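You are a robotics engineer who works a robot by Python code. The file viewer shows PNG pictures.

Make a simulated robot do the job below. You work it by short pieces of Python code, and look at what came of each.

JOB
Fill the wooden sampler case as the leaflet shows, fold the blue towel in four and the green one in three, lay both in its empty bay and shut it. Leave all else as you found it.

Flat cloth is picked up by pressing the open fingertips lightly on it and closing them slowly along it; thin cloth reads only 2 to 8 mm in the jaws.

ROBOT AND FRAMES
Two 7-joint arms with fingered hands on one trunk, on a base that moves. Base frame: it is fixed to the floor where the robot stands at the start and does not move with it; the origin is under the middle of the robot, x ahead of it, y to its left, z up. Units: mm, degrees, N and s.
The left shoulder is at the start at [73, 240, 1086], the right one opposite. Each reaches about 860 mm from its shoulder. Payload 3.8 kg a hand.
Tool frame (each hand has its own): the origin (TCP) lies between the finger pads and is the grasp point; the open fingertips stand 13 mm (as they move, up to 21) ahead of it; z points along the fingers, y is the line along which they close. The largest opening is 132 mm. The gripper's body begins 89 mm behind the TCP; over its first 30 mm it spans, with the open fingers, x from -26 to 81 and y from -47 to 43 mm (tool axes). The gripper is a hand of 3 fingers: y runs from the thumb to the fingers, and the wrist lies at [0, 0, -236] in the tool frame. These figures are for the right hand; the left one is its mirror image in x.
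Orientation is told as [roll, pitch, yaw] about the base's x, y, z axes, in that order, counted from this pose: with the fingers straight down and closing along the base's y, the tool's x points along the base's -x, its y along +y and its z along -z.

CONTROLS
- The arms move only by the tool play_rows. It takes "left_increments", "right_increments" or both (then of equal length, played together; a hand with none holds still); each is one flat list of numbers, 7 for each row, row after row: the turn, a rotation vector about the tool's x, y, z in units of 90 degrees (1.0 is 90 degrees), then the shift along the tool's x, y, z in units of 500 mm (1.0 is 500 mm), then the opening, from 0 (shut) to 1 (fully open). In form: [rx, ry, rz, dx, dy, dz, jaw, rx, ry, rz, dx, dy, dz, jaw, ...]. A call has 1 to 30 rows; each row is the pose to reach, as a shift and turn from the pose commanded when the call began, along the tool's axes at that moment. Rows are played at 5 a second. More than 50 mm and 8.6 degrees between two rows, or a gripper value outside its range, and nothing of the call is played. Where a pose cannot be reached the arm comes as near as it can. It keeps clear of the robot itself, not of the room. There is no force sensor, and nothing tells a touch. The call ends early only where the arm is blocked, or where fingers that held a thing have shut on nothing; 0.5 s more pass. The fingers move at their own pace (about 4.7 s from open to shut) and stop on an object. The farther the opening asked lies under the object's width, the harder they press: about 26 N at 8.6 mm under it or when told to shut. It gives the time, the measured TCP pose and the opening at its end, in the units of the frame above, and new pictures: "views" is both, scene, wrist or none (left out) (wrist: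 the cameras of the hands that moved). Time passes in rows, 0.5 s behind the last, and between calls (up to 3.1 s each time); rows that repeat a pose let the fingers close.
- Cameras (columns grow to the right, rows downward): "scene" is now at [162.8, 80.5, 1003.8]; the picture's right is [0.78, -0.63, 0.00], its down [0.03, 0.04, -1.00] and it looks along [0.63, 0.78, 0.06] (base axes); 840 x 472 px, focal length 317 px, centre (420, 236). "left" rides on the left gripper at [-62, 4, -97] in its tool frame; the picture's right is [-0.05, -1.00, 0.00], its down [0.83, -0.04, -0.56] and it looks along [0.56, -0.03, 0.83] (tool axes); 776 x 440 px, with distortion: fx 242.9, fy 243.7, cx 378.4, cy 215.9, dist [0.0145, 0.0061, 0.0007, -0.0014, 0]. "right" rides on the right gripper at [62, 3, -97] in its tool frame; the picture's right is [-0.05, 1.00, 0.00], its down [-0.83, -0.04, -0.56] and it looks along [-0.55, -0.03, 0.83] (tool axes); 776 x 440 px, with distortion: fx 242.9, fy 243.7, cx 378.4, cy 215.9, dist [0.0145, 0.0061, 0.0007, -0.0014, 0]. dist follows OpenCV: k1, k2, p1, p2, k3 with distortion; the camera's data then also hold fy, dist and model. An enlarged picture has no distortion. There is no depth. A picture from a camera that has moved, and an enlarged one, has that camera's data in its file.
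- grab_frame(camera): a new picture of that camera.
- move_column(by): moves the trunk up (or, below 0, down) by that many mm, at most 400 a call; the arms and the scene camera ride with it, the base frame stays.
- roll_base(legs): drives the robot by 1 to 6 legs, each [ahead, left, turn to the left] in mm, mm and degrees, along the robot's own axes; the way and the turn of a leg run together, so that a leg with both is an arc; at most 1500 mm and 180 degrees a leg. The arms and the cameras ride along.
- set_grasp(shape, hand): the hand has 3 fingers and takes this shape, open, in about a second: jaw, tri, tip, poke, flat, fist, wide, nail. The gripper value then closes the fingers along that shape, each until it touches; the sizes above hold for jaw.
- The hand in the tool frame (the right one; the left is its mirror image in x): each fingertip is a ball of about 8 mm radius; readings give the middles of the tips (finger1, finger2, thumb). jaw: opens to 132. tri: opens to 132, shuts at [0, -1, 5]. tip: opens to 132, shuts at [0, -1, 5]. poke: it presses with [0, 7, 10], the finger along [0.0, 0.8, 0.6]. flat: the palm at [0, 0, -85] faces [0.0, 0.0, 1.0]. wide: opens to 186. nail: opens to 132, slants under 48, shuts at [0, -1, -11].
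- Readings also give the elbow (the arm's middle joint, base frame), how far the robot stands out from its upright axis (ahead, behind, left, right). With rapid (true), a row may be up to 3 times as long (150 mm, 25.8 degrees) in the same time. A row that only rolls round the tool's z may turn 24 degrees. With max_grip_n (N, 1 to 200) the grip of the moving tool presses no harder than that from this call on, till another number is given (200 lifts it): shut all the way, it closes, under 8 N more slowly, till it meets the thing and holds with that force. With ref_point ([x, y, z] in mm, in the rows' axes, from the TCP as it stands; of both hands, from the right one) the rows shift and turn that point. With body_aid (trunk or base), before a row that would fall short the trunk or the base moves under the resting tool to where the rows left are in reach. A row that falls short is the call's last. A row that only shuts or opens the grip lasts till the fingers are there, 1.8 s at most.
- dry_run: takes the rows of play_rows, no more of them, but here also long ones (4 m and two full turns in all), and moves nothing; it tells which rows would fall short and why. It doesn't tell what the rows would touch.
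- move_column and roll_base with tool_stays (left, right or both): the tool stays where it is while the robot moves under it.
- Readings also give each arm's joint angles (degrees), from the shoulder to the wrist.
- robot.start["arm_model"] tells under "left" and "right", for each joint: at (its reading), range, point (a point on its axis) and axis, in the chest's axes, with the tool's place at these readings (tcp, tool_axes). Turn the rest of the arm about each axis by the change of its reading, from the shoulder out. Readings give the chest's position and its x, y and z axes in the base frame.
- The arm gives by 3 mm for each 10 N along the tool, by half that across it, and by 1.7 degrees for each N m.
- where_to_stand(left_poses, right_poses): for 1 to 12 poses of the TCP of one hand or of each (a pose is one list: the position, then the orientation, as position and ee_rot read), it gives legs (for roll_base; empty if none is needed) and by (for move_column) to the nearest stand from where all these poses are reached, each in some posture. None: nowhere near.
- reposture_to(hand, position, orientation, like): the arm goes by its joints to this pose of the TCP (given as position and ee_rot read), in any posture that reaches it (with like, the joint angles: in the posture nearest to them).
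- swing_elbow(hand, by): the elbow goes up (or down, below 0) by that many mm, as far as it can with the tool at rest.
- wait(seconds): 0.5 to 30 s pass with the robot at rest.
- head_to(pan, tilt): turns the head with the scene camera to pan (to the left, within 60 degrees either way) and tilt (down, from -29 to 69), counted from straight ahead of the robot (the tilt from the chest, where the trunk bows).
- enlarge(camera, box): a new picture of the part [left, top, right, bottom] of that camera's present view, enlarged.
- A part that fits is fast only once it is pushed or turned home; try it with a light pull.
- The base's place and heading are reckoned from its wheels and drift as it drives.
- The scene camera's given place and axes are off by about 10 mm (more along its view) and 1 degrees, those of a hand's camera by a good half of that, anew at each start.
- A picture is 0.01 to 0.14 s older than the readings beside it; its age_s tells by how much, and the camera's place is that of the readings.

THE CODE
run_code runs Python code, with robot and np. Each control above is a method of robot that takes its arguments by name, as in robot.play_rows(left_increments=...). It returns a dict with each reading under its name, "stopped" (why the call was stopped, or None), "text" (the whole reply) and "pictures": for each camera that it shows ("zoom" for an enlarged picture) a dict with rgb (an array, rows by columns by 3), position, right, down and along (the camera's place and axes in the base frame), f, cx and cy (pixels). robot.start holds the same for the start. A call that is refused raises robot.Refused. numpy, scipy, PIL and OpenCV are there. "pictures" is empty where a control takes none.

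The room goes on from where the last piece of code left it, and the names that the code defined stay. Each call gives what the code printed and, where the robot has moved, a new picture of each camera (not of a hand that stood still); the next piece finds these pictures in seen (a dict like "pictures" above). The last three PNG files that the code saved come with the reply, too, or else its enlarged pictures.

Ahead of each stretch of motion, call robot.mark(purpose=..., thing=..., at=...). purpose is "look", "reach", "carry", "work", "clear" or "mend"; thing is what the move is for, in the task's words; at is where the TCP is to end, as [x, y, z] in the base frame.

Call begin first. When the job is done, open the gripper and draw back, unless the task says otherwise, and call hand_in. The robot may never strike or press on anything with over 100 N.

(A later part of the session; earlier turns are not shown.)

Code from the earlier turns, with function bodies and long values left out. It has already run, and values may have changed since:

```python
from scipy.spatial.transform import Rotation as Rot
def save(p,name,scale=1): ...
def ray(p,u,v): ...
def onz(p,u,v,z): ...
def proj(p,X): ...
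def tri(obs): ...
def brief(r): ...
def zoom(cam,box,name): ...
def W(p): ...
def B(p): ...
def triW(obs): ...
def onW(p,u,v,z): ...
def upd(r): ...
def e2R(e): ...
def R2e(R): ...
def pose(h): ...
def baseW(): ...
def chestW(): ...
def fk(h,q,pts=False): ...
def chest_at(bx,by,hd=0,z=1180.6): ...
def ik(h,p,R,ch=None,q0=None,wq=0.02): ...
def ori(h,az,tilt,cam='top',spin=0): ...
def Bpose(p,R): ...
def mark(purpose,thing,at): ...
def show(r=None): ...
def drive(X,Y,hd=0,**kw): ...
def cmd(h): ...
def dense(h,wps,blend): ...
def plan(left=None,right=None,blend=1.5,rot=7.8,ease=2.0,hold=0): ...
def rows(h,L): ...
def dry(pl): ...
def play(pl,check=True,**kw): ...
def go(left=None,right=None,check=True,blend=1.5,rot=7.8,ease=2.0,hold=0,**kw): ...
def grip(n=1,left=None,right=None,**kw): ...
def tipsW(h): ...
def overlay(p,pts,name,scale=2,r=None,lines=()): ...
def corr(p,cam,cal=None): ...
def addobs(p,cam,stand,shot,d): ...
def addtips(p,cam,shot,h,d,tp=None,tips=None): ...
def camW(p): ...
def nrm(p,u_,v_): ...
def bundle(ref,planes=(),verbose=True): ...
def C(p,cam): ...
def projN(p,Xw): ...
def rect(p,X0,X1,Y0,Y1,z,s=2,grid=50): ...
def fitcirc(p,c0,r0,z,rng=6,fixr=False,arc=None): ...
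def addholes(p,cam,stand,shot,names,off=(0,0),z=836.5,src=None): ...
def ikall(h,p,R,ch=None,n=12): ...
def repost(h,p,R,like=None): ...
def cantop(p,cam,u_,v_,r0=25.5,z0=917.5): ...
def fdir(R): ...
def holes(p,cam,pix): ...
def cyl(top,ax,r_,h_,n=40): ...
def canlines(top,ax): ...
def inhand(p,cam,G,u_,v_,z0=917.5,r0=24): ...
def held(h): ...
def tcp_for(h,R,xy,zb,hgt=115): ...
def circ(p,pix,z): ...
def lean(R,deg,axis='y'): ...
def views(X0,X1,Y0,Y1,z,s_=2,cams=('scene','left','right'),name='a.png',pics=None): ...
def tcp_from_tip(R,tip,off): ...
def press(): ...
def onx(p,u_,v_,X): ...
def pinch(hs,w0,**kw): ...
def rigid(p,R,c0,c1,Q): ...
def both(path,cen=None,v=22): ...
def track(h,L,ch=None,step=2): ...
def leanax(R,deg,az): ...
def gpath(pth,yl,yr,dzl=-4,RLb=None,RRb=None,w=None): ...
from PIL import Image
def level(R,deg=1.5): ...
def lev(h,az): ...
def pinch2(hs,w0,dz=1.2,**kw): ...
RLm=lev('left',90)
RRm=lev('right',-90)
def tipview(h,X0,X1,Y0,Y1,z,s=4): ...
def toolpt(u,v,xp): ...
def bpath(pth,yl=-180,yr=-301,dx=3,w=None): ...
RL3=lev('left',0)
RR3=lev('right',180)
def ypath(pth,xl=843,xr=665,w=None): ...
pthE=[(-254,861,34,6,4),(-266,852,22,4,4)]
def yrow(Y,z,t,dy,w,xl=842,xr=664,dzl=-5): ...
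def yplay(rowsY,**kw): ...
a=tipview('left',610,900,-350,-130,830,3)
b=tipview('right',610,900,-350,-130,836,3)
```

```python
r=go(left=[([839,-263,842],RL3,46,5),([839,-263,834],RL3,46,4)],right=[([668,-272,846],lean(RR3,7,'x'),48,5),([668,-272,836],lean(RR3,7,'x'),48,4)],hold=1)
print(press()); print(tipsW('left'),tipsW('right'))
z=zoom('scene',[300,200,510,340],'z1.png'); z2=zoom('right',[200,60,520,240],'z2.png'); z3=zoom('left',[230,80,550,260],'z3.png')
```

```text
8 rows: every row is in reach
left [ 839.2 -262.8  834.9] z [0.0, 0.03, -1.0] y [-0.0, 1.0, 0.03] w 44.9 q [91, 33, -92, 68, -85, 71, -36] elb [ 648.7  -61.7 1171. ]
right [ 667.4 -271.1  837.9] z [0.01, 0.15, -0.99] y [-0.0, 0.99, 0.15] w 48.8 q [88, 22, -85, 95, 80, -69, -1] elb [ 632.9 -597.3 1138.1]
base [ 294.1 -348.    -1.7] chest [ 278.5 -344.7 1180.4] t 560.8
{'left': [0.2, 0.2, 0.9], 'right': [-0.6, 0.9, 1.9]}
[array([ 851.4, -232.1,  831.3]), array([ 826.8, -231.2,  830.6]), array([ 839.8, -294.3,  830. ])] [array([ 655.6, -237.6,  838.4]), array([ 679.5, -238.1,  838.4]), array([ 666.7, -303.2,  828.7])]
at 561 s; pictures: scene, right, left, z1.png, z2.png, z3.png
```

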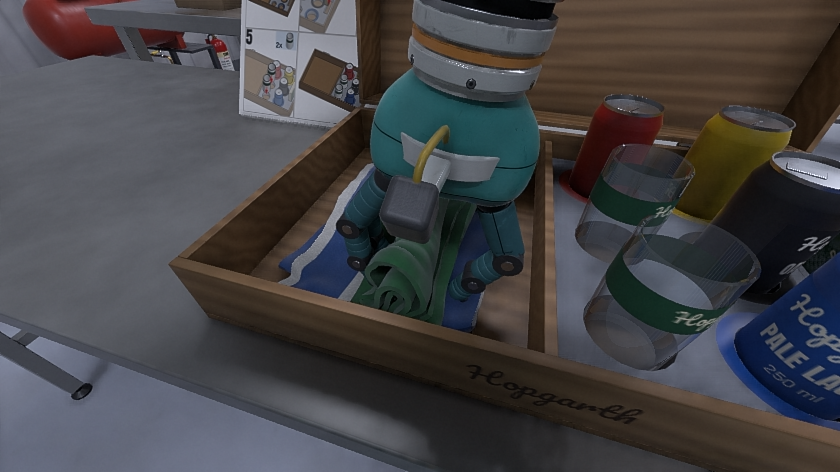

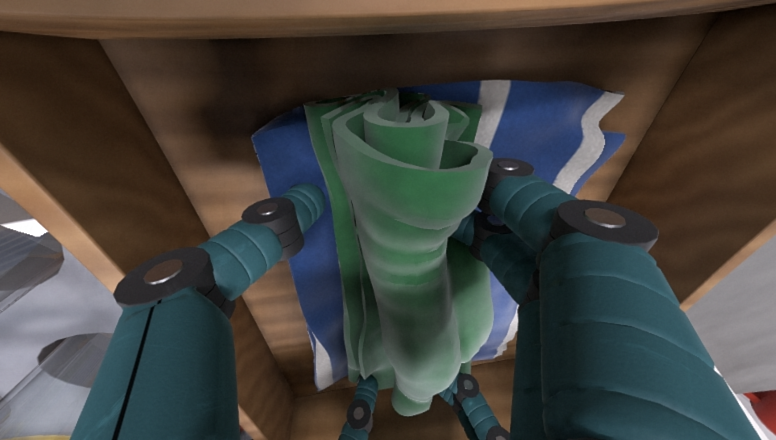

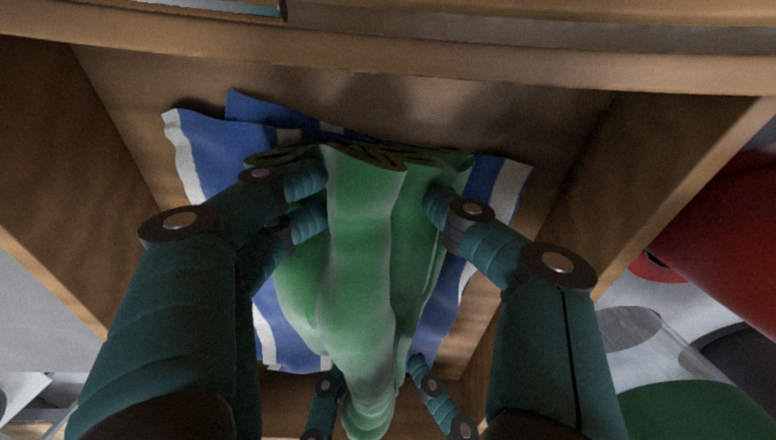

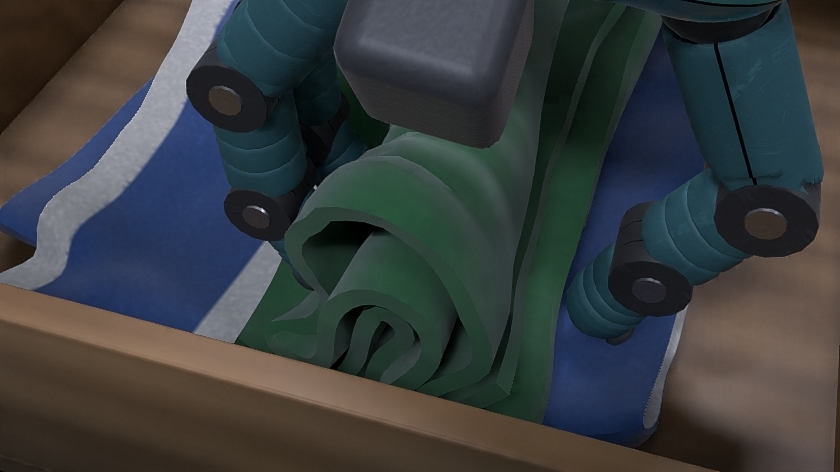

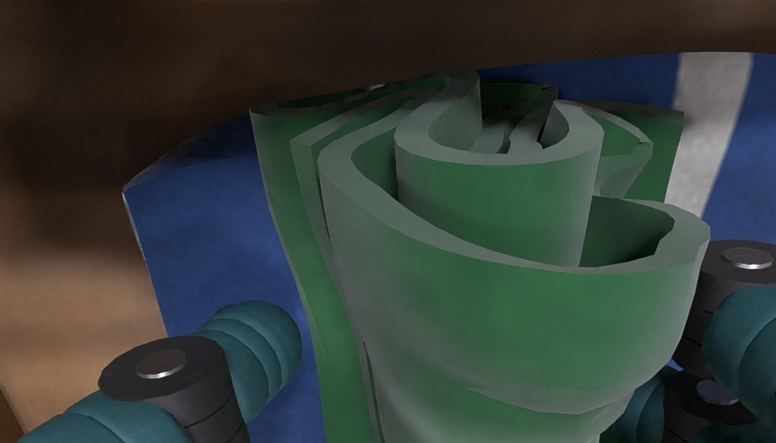

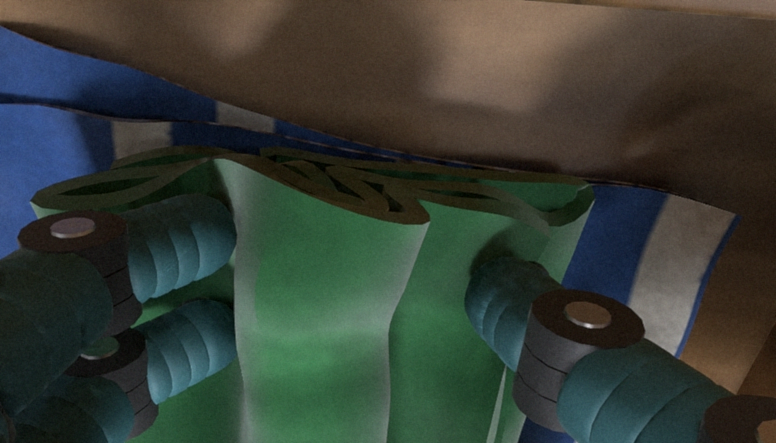

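```python
def spanpose(h,X,yf,zf,yt,zt):
    d=np.array([0,yf-yt,zf-zt]); Ld=np.linalg.norm(d); t=np.degrees(np.arctan2(d[2],d[1]))
    R=lean(ori(h,0 if h=='left' else 180,0),t+0.6,'x')
    mid=np.array([X,(yf+yt)/2,(zf+zt)/2]); return (mid-R[:,2]*4.5,R,(Ld-16.5)/132)
def stroke(Lk,Rk,n):
    pl={}
    for h,K in(('left',Lk),('right',Rk)):
        if K is None: continue
        K=np.array(K,float); rowsH=[]
        for s in np.linspace(0,len(K)-1,n+1)[1:]:
            rowsH.append(spanpose(h,*[np.interp(s,np.arange(len(K)),K[:,j]) for j in range(5)]))
        pl[h]=rowsH+[rowsH[-1]]
    r=play(pl,False); show(r); print(press()); print(tipsW('left'),tipsW('right')); return r
mark('work','green towel',[668,-247,833])
stroke([(839,-231,829.5,-294,829),(839,-225,828.5,-295,828),(839,-182,828,-301,827.5)][0:1]+[(839,-215,828.5,-296,828),(839,-199,828,-298,827.5),(839,-183,828,-300,827.5)],
       [(668,-238,836.5,-303,825),(668,-222,835,-304,822.5),(668,-205,834,-304,822.5),(668,-188,833,-304,822.5)],13)
z=zoom('scene',[270,190,510,350],'z1.png'); z2=zoom('right',[200,60,560,260],'z2.png'); z3=zoom('left',[190,80,550,280],'z3.png')
```

```text
left [ 839.6 -241.8  832.7] z [-0.0, 0.01, -1.0] y [0.0, 1.0, 0.01] w 101.3 q [90, 37, -92, 70, -85, 70, -38] elb [ 645.   -42.4 1171. ]
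right [ 668.4 -247.4  833.2] z [0.0, 0.1, -1.0] y [0.0, 1.0, 0.1] w 101.6 q [89, 16, -85, 88, 81, -72, -1] elb [ 632.6 -560.3 1136. ]
base [ 294.1 -348.    -1.7] chest [ 278.9 -344.8 1180.4] t 564.2
{'left': [0.6, -0.2, 0.5], 'right': [0.4, -0.9, 1.0]}
[array([ 852. , -183.6,  828.1]), array([ 827.2, -183.7,  827. ]), array([ 839.2, -302.8,  827.8])] [array([ 656.7, -188.8,  833.8]), array([ 680.9, -188.5,  832.5]), array([ 668.1, -308.1,  823.4])]
at 564 s; pictures: scene, right, left, z1.png, z2.png, z3.png
```

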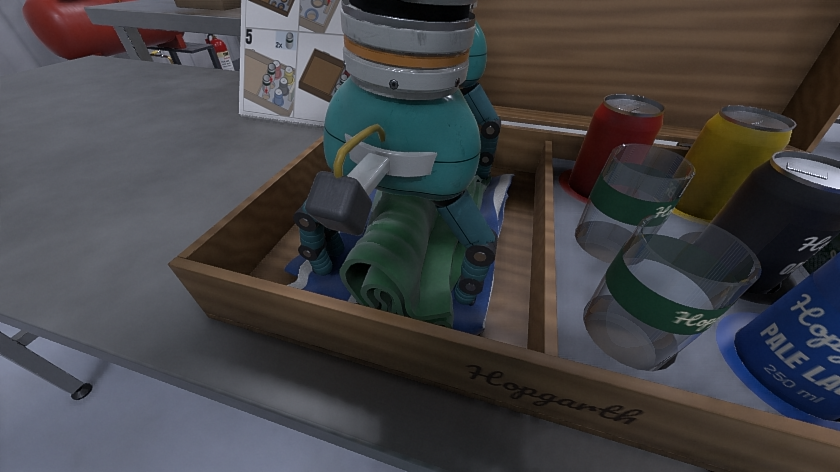

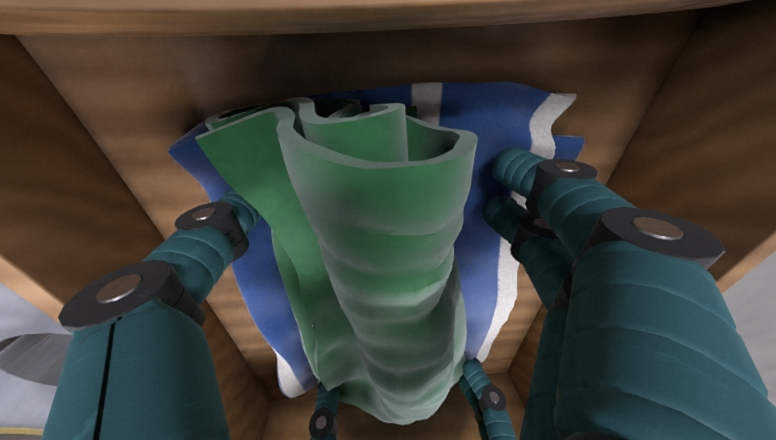

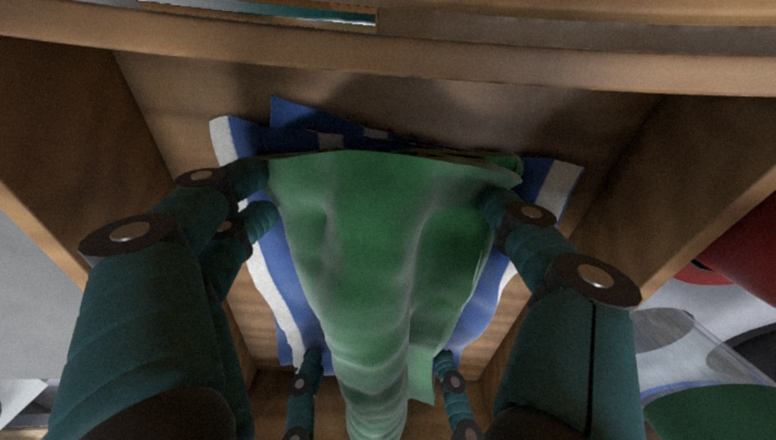

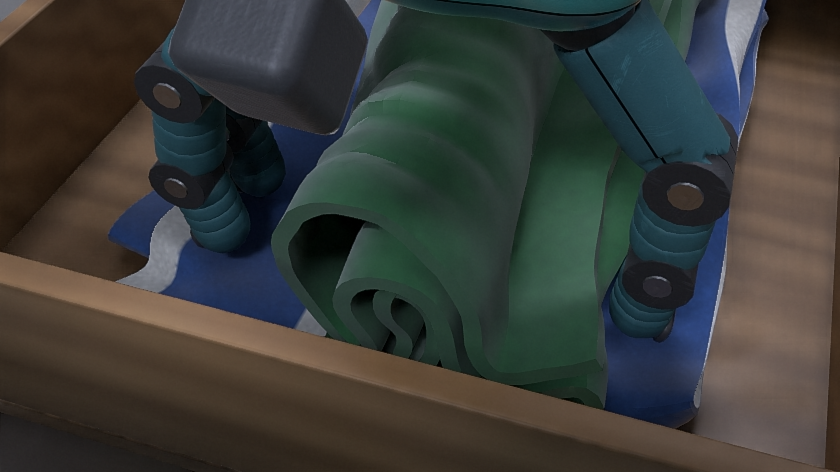

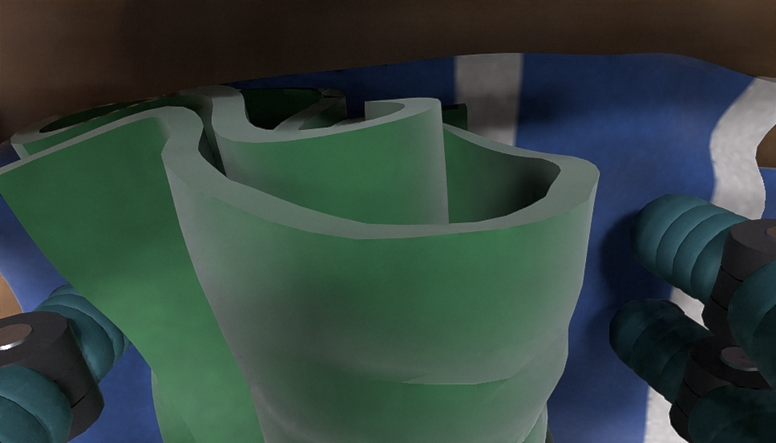

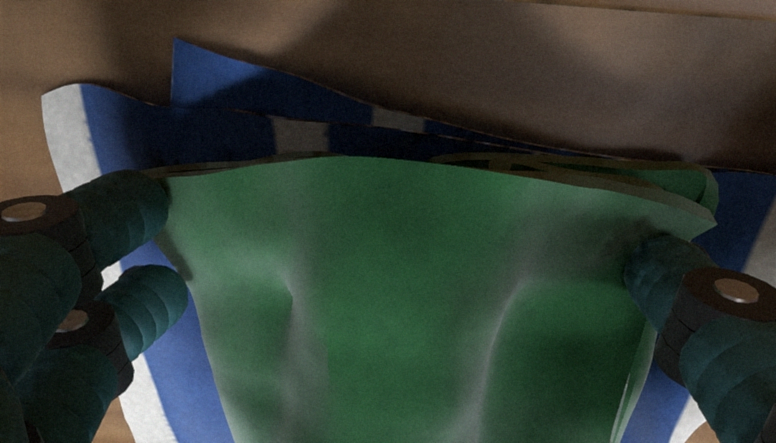

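```python
mark('mend','green towel',[680,-250,905])
r=go(left=[([839,-242,850],None,101,8),([815,-245,905],RL3,92,18)],right=[([668,-247,852],None,101,8),([680,-250,910],RR3,92,18)])
z=zoom('scene',[290,120,540,340],'z1.png')
```

```text
8 rows: every row is in reach
left [ 815.9 -243.9  905.2] z [-0.0, 0.02, -1.0] y [0.0, 1.0, 0.02] w 90.4 q [96, 43, -90, 81, -83, 76, -32] elb [ 639.8  -20.5 1216. ]
right [ 679.7 -250.2  910.3] z [0.0, 0.02, -1.0] y [0.01, 1.0, 0.02] w 91.4 q [97, 17, -80, 86, 89, -82, -2] elb [ 636.9 -549.9 1181.8]
base [ 294.1 -348.    -1.7] chest [ 279.1 -344.4 1180.4] t 566.4
at 566 s; pictures: scene, right, left, z1.png
```

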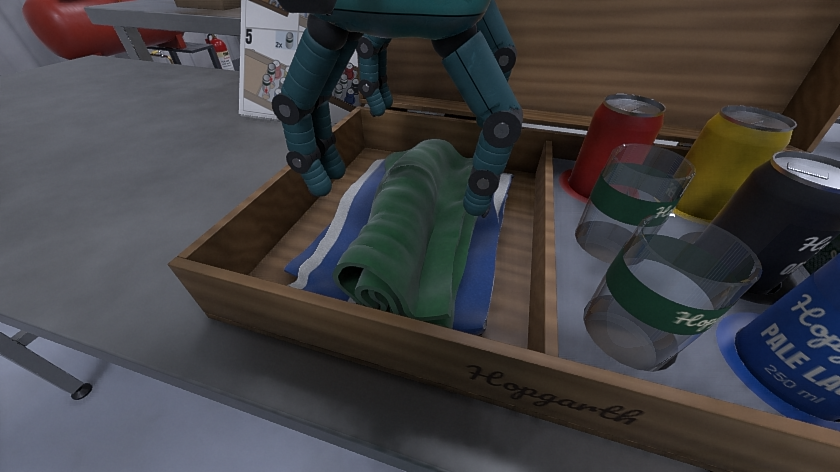

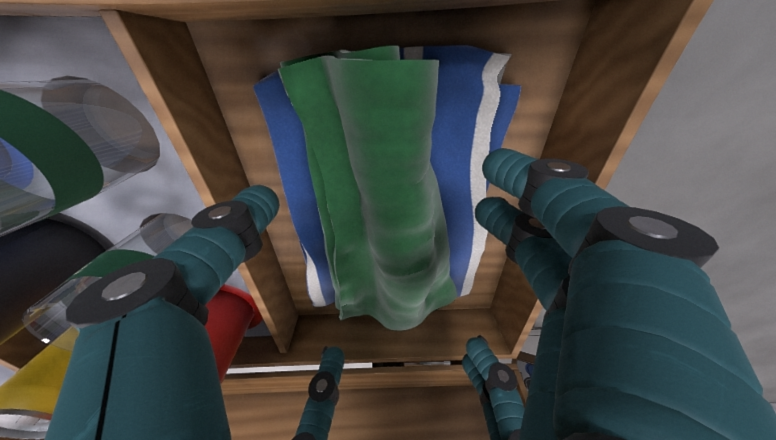

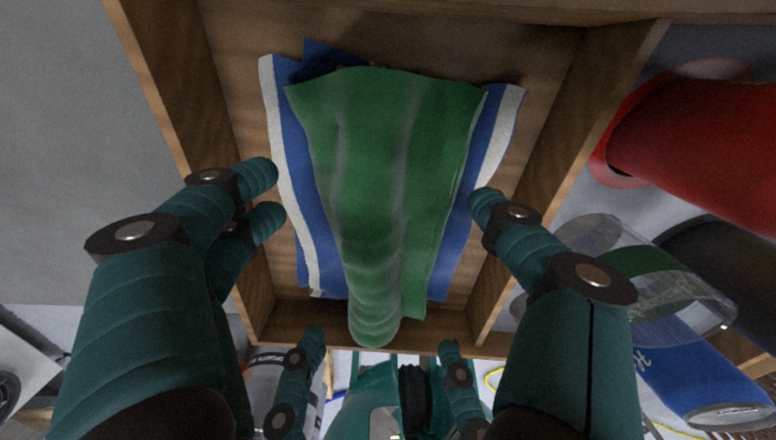

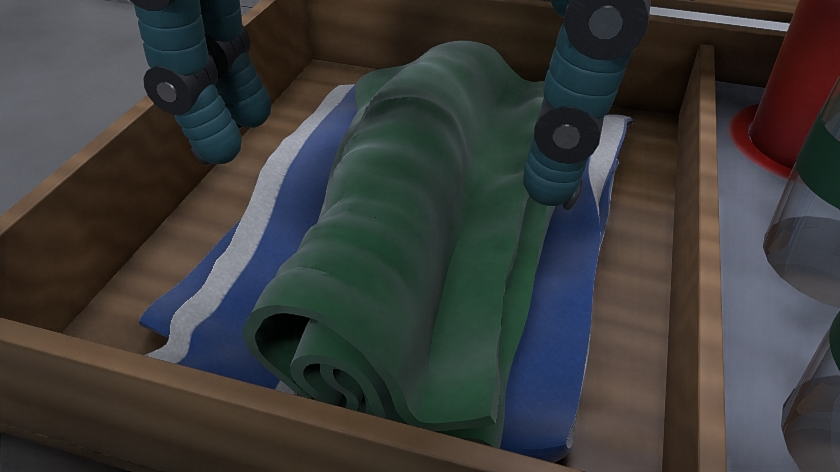

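```python
cl=C(seen['left'],'left'); cr=C(seen['right'],'right')
print('left: T edge',onW(cl,468,140,832),'foot',onW(cl,305,140,826),'crest',onW(cl,372,140,855))
print('right: T edge',onW(cr,308,150,838),'roll front',onW(cr,432,150,850),'flank',onW(cr,345,150,845))
mark('mend','green towel',[672,-243,846])
r=go(left=[([826,-243,868],RL3,74,14),([828,-243,841],RL3,72,8)],right=[([674,-244,873],RR3,68,14),([672,-244,846],RR3,62,8)])
print(press(),tipsW('left'),tipsW('right'))
```

```text
left: T edge [ 828.1 -308.8  832. ] foot [ 820.2 -190.9  826. ] crest [ 831.6 -241.7  855. ]
right: T edge [ 678.6 -296.3  838. ] roll front [ 680.4 -214.1  850. ] flank [ 678.1 -270.2  845. ]
9 rows: every row is in reach
left [ 828.8 -243.   840.6] z [0.01, 0.02, -1.0] y [-0.0, 1.0, 0.02] w 71.9 q [90, 38, -92, 74, -86, 71, -34] elb [ 643.7  -34.8 1177. ]
right [ 671.9 -244.1  846.7] z [0.0, 0.02, -1.0] y [0.01, 1.0, 0.02] w 61.1 q [92, 13, -85, 84, 84, -77, -2] elb [ 631.2 -539.6 1147.9]
base [ 294.1 -348.    -1.7] chest [ 279.  -344.7 1180.5] t 568.7
{'left': [0.8, 0.0, -0.4], 'right': [-0.1, -0.1, 0.7]} [array([ 840.5, -198.2,  836.4]), array([ 816.6, -198.7,  836.3]), array([ 828.5, -287.4,  835.1])] [array([ 659.9, -205.3,  842.4]), array([ 684.6, -206.4,  842.4]), array([ 671.6, -284.2,  841.5])]
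at 569 s; pictures: scene, right, left
```

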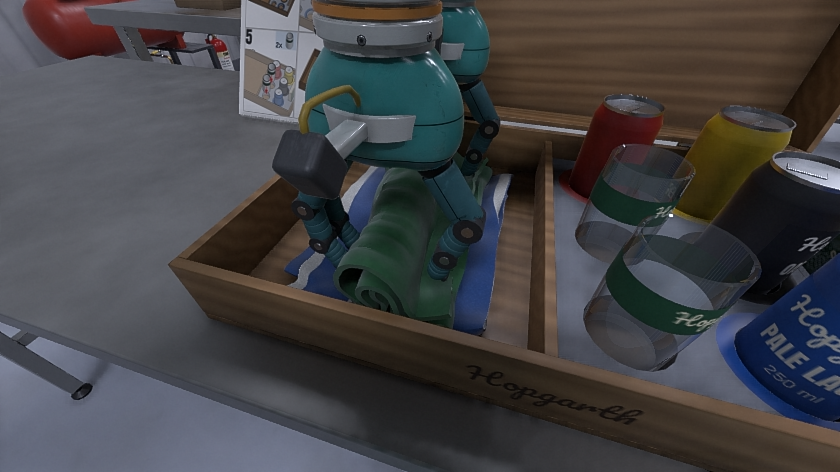

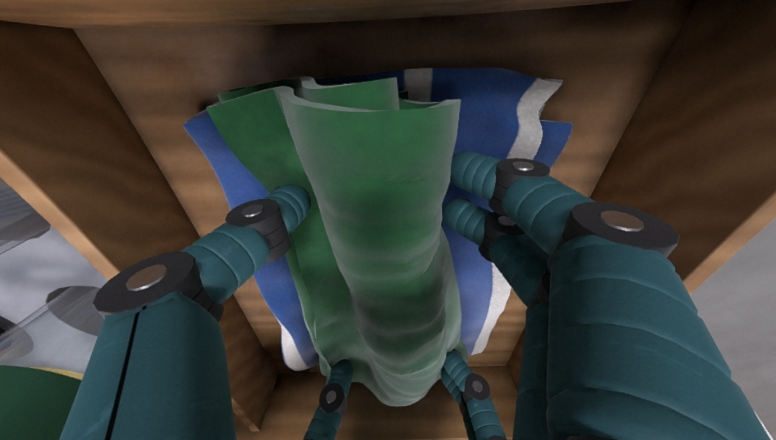

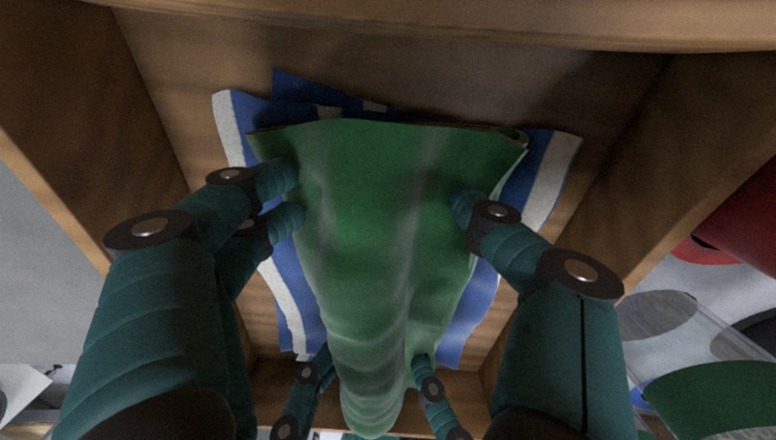

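```python
pl={}
for h,w0 in(('left',72),('right',62)):
    p_,R_=cmd(h); ws=list(np.linspace(w0,18,11)[1:])+[0,0,0]
    pl[h]=[(p_-np.array([0,0,3*min(1,(i+1)/6)]),R_,w/132) for i,w in enumerate(ws)]
r=play(pl,False); show(r); print(press())
r=go(left=[([828,-243,865],RL3,0,9),([826,-245,935],RL3,0,18)],right=[([672,-244,870],RR3,0,9),([670,-245,940],RR3,0,18)])
z=zoom('scene',[250,60,560,330],'z1.png')
```

```text
left [ 828.4 -242.9  837.8] z [0.01, 0.02, -1.0] y [-0.0, 1.0, 0.02] w 19.8 q [90, 38, -92, 74, -86, 70, -34] elb [ 643.4  -35.8 1176. ]
right [ 671.9 -244.1  843.7] z [0.0, 0.03, -1.0] y [0.01, 1.0, 0.03] w 18.8 q [92, 13, -85, 84, 83, -76, -2] elb [ 631.3 -539.3 1146.1]
base [ 294.1 -348.    -1.7] chest [ 279.  -344.7 1180.5] t 574.2
{'left': [0.4, 0.1, -0.2], 'right': [-0.1, -0.1, 0.7]}
9 rows: every row is in reach
left [ 826.8 -244.5  935.3] z [0.01, 0.02, -1.0] y [-0.0, 1.0, 0.02] w 19.1 q [99, 43, -89, 79, -81, 78, -34] elb [ 639.   -24.6 1232. ]
right [ 669.7 -245.6  940.1] z [0.0, 0.03, -1.0] y [0.0, 1.0, 0.03] w 18.2 q [100, 17, -78, 89, 91, -84, 0] elb [ 636.3 -547.9 1201.1]
base [ 294.1 -348.    -1.7] chest [ 278.7 -344.8 1180.6] t 576.6
at 577 s; pictures: scene, right, left, z1.png
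```

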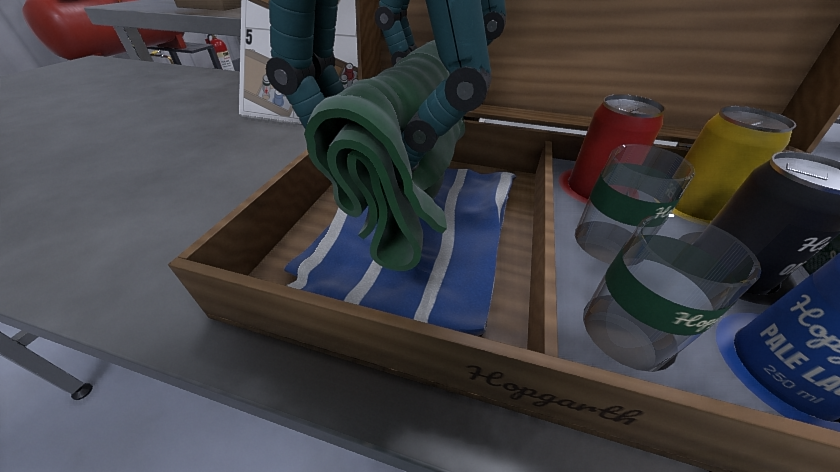

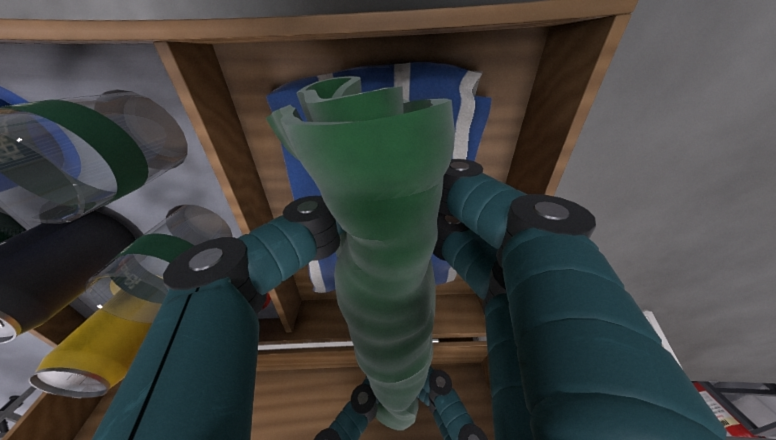

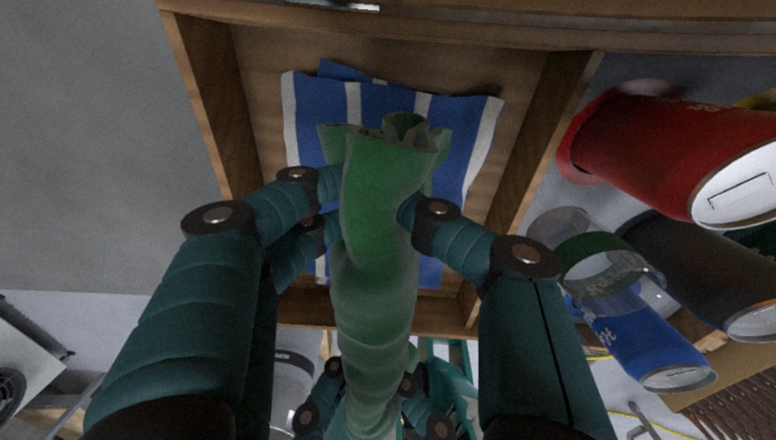

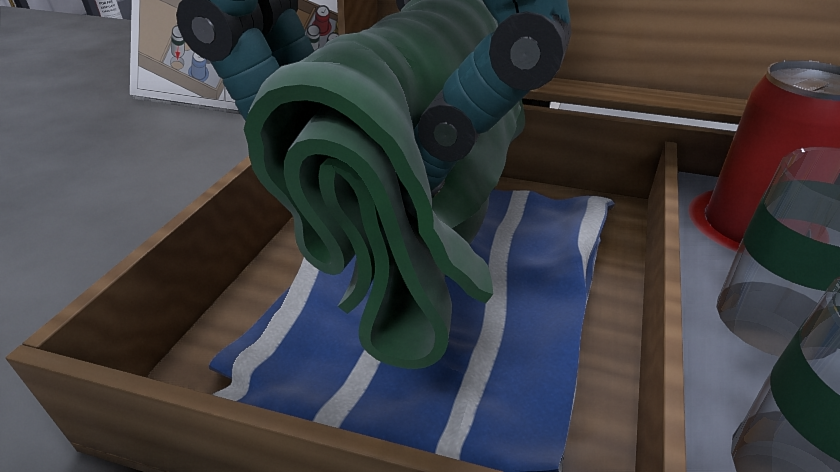

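```python
(pL,RLc),(pR,RRc)=cmd('left'),cmd('right'); c0=(pL+pR)/2
wl,wr=[],[]
for cen,ang,sp in [([745,-243,985],5,156),([730,-250,995],45,153),([715,-262,995],90,150)]:
    Q=Rot.from_euler('z',ang,degrees=True).as_matrix(); c=np.array(cen,float)
    wl.append((c+Q@np.array([sp/2,0,-2.5]),Q@RL3,None,24)); wr.append((c+Q@np.array([-sp/2,0,2.5]),Q@RR3,None,24))
mark('mend','green towel',[680,175,992])
r=go(left=wl,right=wr,rot=7)
if r is not None:
    upd(robot.head_to(pan=10,tilt=48))
    r=drive(258,10,-1.7); show(r)
```

```text
17 rows: every row is in reach
left [ 715.7 -186.9  992. ] z [-0.03, -0.0, -1.0] y [-1.0, -0.0, 0.03] w 18.2 q [107, 64, -93, 111, -74, 76, 66] elb [ 580.3   68.3 1294.9]
right [ 714.4 -337.8  997.6] z [-0.02, 0.0, -1.0] y [-1.0, 0.0, 0.02] w 16.5 q [98, 31, -71, 92, 95, -92, -101] elb [ 634.8 -624.5 1220. ]
base [ 294.1 -348.    -1.7] chest [ 278.8 -344.7 1180.6] t 580.4
left [677.9 170.9 992.1] z [-0.03, -0.0, -1.0] y [-1.0, -0.0, 0.03] w 18.2 q [107, 64, -93, 111, -74, 76, 66] elb [ 543.4  427.1 1295.1]
right [677.2  20.1 997.9] z [-0.02, 0.0, -1.0] y [-1.0, 0.0, 0.02] w 16.2 q [98, 31, -71, 92, 95, -92, -101] elb [ 596.9 -265.3 1220.2]
base [254.6  14.9  -2. ] chest [ 241.5   13.  1180.6] t 585.4
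at 585 s; pictures: scene, right, left
```

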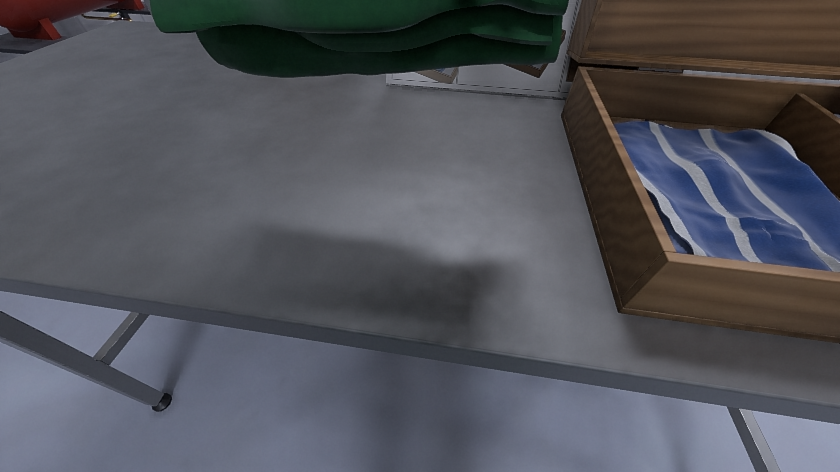

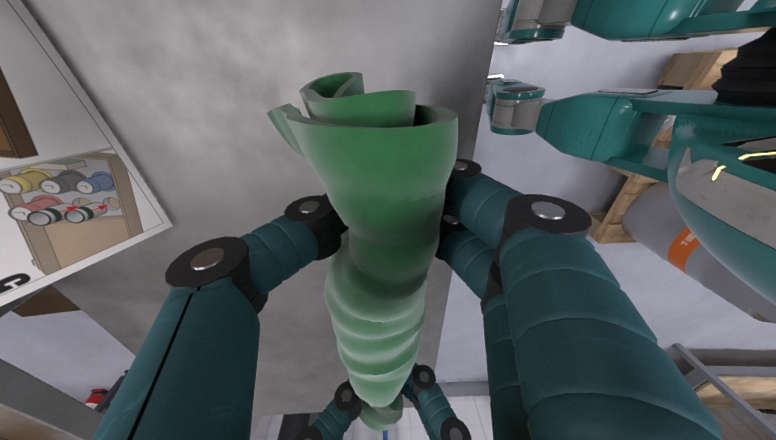

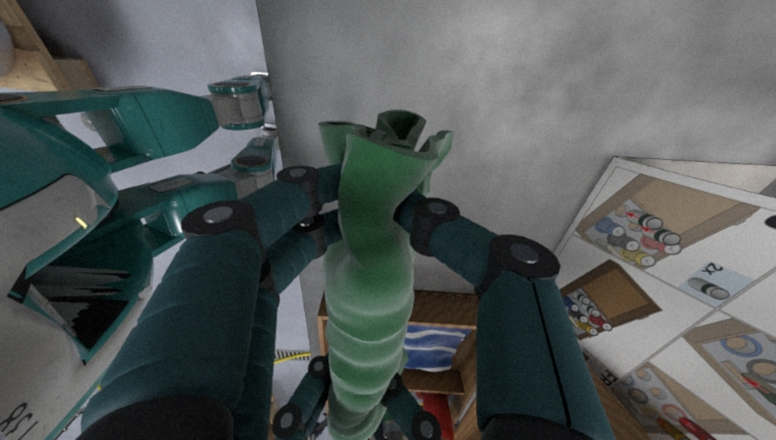

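```python
cs=C(seen['scene'],'scene'); cl=C(seen['left'],'left'); cr=C(seen['right'],'right')
for uv in [(0,280),(200,311),(400,340),(600,371),(839,406)]: print('scene',np.round(onW(cs,*uv,803),1))
print('slab bottom',[np.round(onx(cs,400,353,X),0) for X in (566,)])
print('left',onW(cl,257,5,800),onW(cl,273,120,800),'right',onW(cr,500,5,805),onW(cr,484,110,805))
```

```text
scene [563.  373.4 803. ]
scene [558.9 202.7 803. ]
scene [556.7  52.2 803. ]
scene [553.4 -82.4 803. ]
scene [ 551.2 -225.8  803. ]
slab bottom [array([566.,  55., 756.])]
left [562.2 259.6 800. ] [555.9 159.6 800. ] right [560.3 -58.4 805. ] [558.1  27.5 805. ]
at 585 s; pictures: none, as the robot has not moved
```

```python
pth=[(668,930,0,20),(655,884,-2,14),(615,866,-10,14),(568,858,-16,12),(567,845,-14,7),(580,832,-6,6),(588,826,0,5)]
mark('mend','green towel',[588,21,826])
r=go(**gpath(pth,171,21,dzl=-5.5,RLb=RLm,RRb=RRm),blend=1.0); print(press())
z2=zoom('right',[170,50,540,260],'z2.png'); z1=zoom('left',[240,60,600,260],'z1.png')
```

```text
23 rows: every row is in reach
left [587.1 171.  823. ] z [-0.02, -0.0, -1.0] y [-1.0, 0.0, 0.02] w 15.8 q [91, 59, -104, 125, -103, 60, 88] elb [ 561.8  426.1 1212. ]
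right [586.8  22.9 827.9] z [-0.03, 0.0, -1.0] y [-1.0, 0.0, 0.03] w 16.2 q [82, 27, -83, 105, 77, -81, -86] elb [ 587.3 -271.2 1119.1]
base [254.6  15.3  -2. ] chest [ 240.1   14.  1180.9] t 590.4
{'left': [-0.9, -0.0, 2.5], 'right': [-1.2, 1.9, 1.9]}
at 591 s; pictures: scene, right, left, z2.png, z1.png
```

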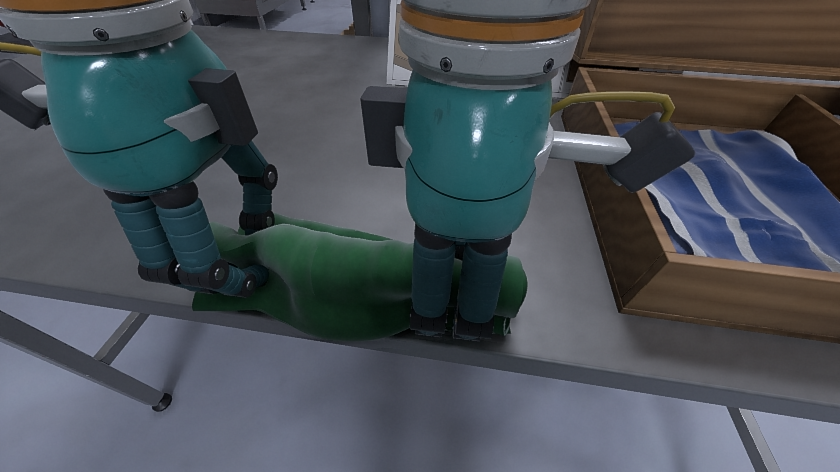

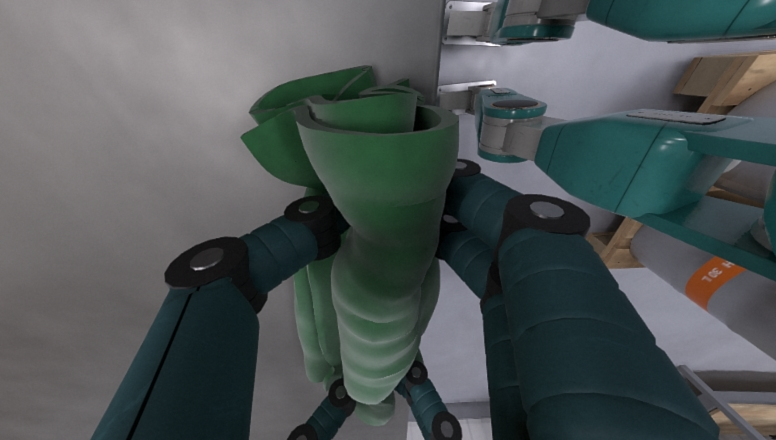

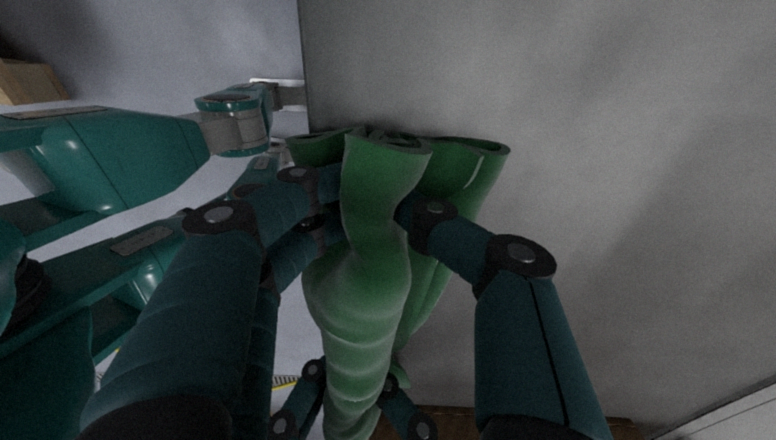

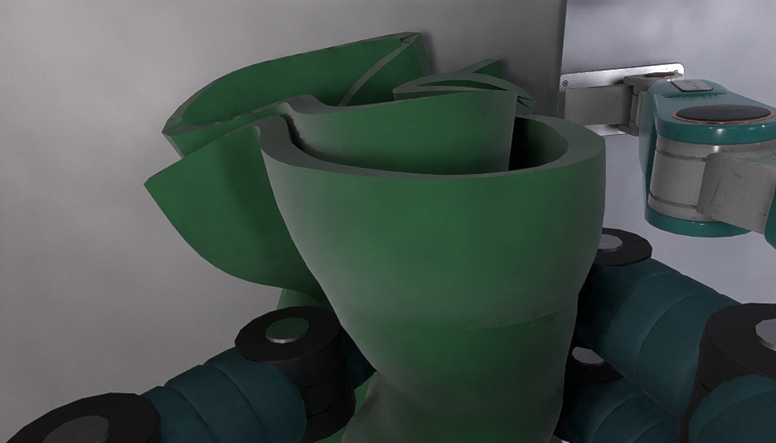

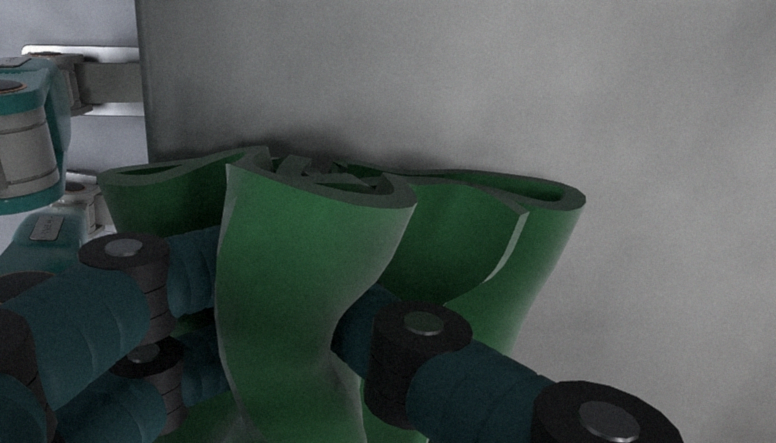

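```python
def spanX(h,Y,xf,zf,xt,zt):
    d=np.array([xf-xt,0,zf-zt]); Ld=np.linalg.norm(d); t=np.degrees(np.arctan2(d[2],-d[0]))
    R=lean(ori(h,90 if h=='left' else -90,0),t+0.6,'y')
    mid=np.array([(xf+xt)/2,Y,(zf+zt)/2]); return (mid-R[:,2]*4.5,R,max(0,(Ld-16.5))/132)
def strokeX(Lk,Rk,n):
    pl={}
    for h,K in(('left',Lk),('right',Rk)):
        if K is None: continue
        K=np.array(K,float); rowsH=[]
        for s in np.linspace(0,len(K)-1,n+1)[1:]:
            rowsH.append(spanX(h,*[np.interp(s,np.arange(len(K)),K[:,j]) for j in range(5)]))
        pl[h]=rowsH+[rowsH[-1]]
    r=play(pl,False); show(r); print(press()); print(tipsW('left'),tipsW('right')); return r
print(tipsW('left'),tipsW('right')); print(spanX('left',171,574,816,602,815)[1][:,1:].round(3).tolist())
strokeX([(171,576,816,600,815.5),(171,572,815,615,813.5),(171,566,814,630,813),(171,561,813.5,645,813)],
        [(21,576,821.5,600,821),(21,572,820.5,615,819),(21,566,819.5,630,818.5),(21,561,819,645,818.5)],14)
z2=zoom('right',[130,50,580,300],'z2.png'); z1=zoom('left',[180,60,630,310],'z1.png')
```

```text
[array([574. , 182.8, 819.2]), array([575.2, 158.5, 819.3]), array([600.6, 171.5, 820.5])] [array([573.6,  11.7, 823.7]), array([573.5,  34.7, 823.9]), array([599.5,  23. , 825.3])]
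[[-0.999, -0.046], [0.0, 0.0], [0.046, -0.999]]
left [603.5 170.9 820.5] z [-0.02, -0.0, -1.0] y [-1.0, 0.0, 0.02] w 69.6 q [91, 58, -104, 122, -102, 60, 86] elb [ 563.6  424.5 1209.1]
right [602.9  22.3 825.7] z [-0.01, 0.0, -1.0] y [-1.0, -0.01, 0.01] w 69.0 q [84, 27, -84, 103, 76, -79, -88] elb [ 589.4 -270.6 1122.9]
base [254.6  15.3  -2. ] chest [ 240.9   13.8 1180.5] t 594.9
{'left': [0.4, -0.1, 2.8], 'right': [-0.1, 1.3, 2.5]}
[array([560.5, 183.4, 815.8]), array([559.5, 158.9, 816.6]), array([647.3, 170.6, 814.7])] [array([560.1,  10.5, 821.1]), array([563. ,  34.5, 821.1]), array([647.9,  22.3, 820.8])]
at 595 s; pictures: scene, right, left, z2.png, z1.png
```

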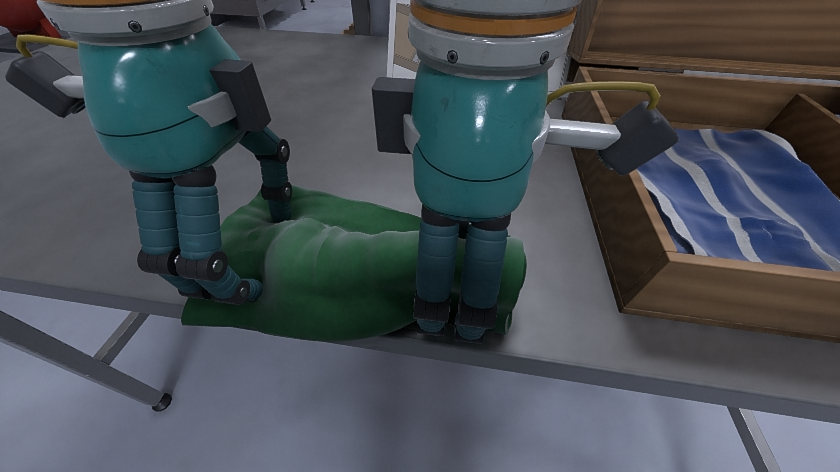

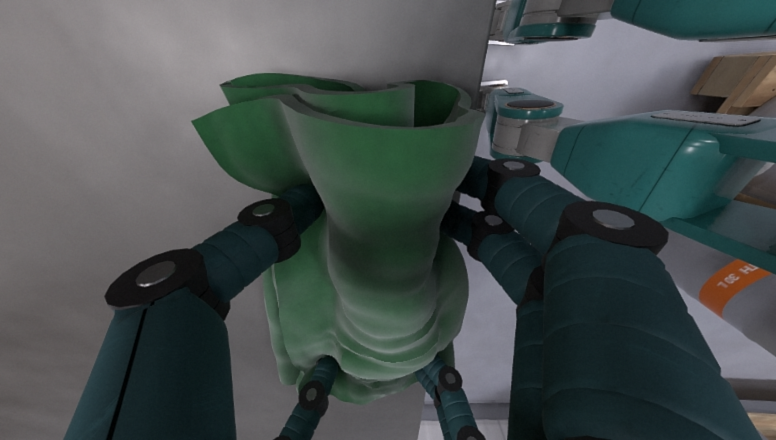

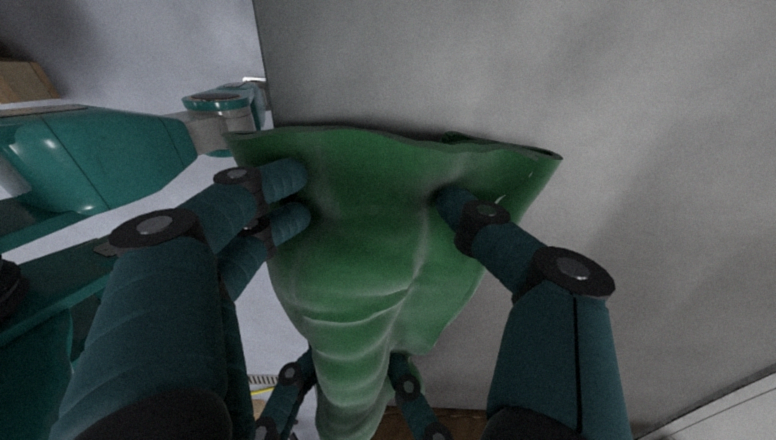

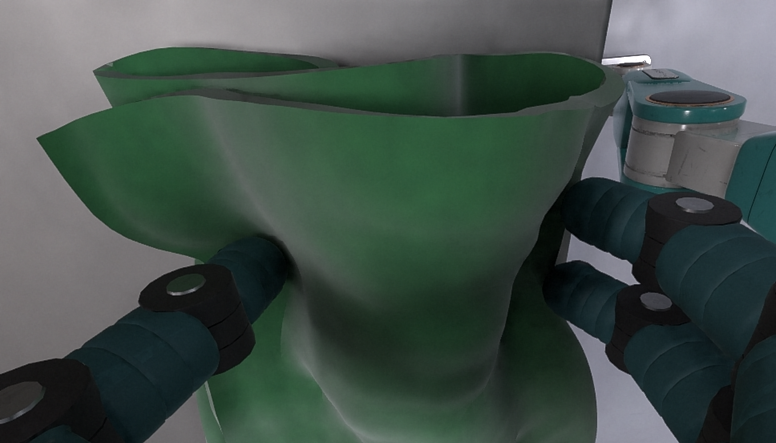

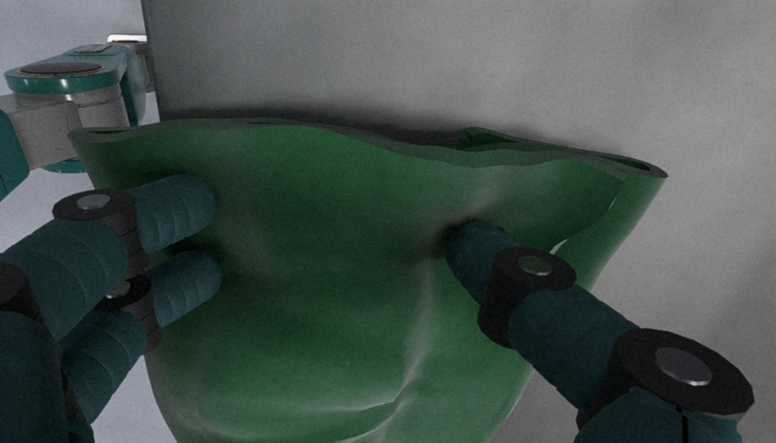

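```python
strokeX(None,[(21,561,819,645,818.5),(21,561,819,686,818.5)],9)
z2=zoom('right',[100,50,600,330],'z2.png')
```

```text
left [603.2 171.1 820.6] z [-0.02, -0.0, -1.0] y [-1.0, 0.0, 0.02] w 55.8 q [91, 58, -104, 122, -102, 60, 86] elb [ 562.7  425.8 1210. ]
right [623.4  22.3 825.1] z [-0.01, 0.0, -1.0] y [-1.0, 0.0, 0.01] w 111.5 q [84, 27, -84, 99, 77, -79, -91] elb [ 589.9 -268.8 1124. ]
base [254.6  15.3  -2. ] chest [ 240.8   13.8 1180.5] t 598.0
{'left': [0.1, 0.1, 2.9], 'right': [-0.2, 1.3, 1.9]}
[array([566.8, 182.4, 816.3]), array([567.1, 159.4, 817.2]), array([640.1, 172.2, 814.3])] [array([561.4,  11.1, 819.5]), array([561.7,  34.8, 819. ]), array([690.6,  21.7, 821. ])]
at 598 s; pictures: scene, right, left, z2.png
```

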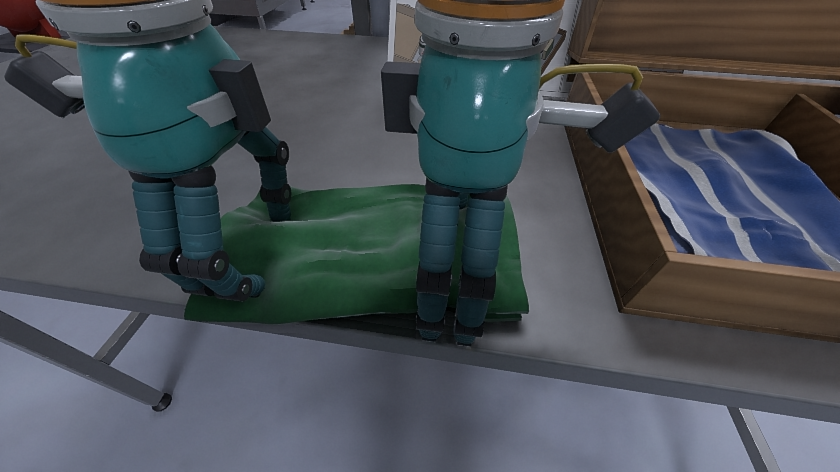

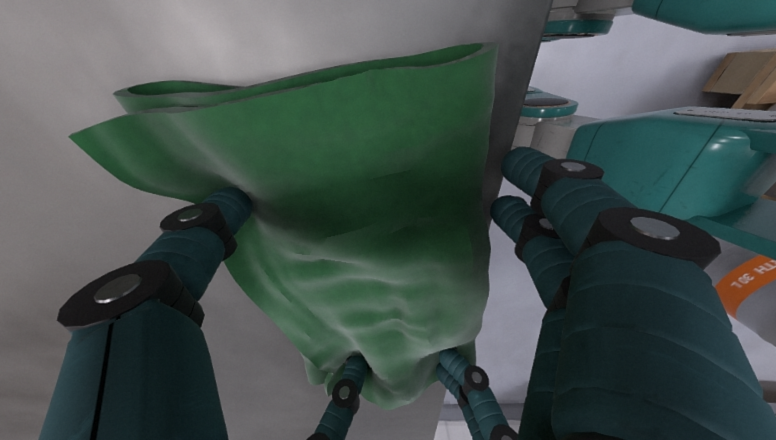

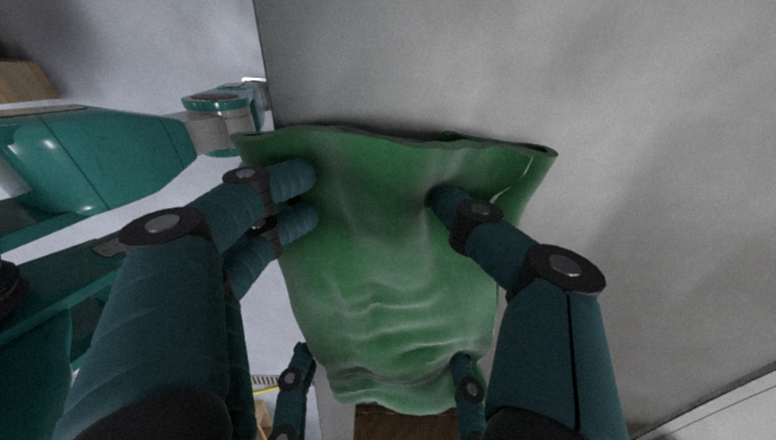

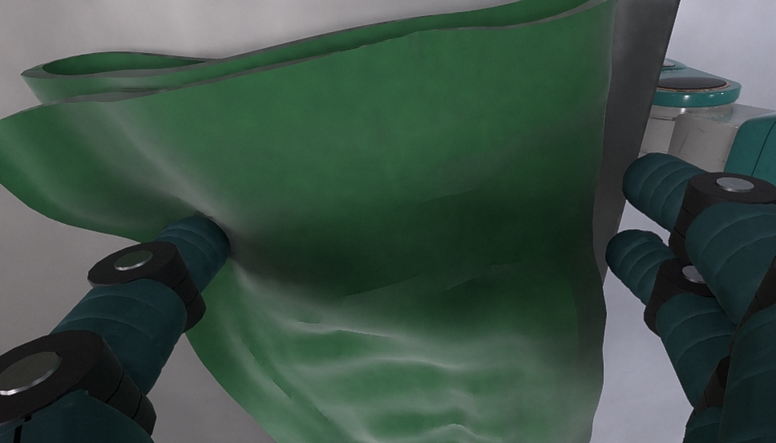

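```python
mark('mend','green towel',[660,25,824])
r=go(left=[([603,171,838],RLm,58,9),([622,168,842],RLm,56,12)],right=[([626,22,843],RRm,104,9),([660,22,848],RRm,62,7)])
z2=zoom('right',[200,30,600,255],'z2.png'); z1=zoom('left',[180,60,600,300],'z1.png'); z3=zoom('scene',[160,170,560,395],'z3.png')
```

```text
10 rows: every row is in reach
left [621.5 168.4 842.2] z [-0.02, -0.0, -1.0] y [-1.0, 0.0, 0.02] w 56.8 q [93, 59, -102, 120, -96, 62, 82] elb [ 563.2  423.6 1221. ]
right [659.6  22.6 848.4] z [-0.02, 0.0, -1.0] y [-1.0, 0.0, 0.02] w 61.1 q [86, 27, -81, 92, 82, -81, -99] elb [ 593.4 -262.4 1138.1]
base [254.6  15.3  -2. ] chest [ 241.5   13.9 1180.5] t 600.5
at 601 s; pictures: scene, right, left, z2.png, z1.png, z3.png
```

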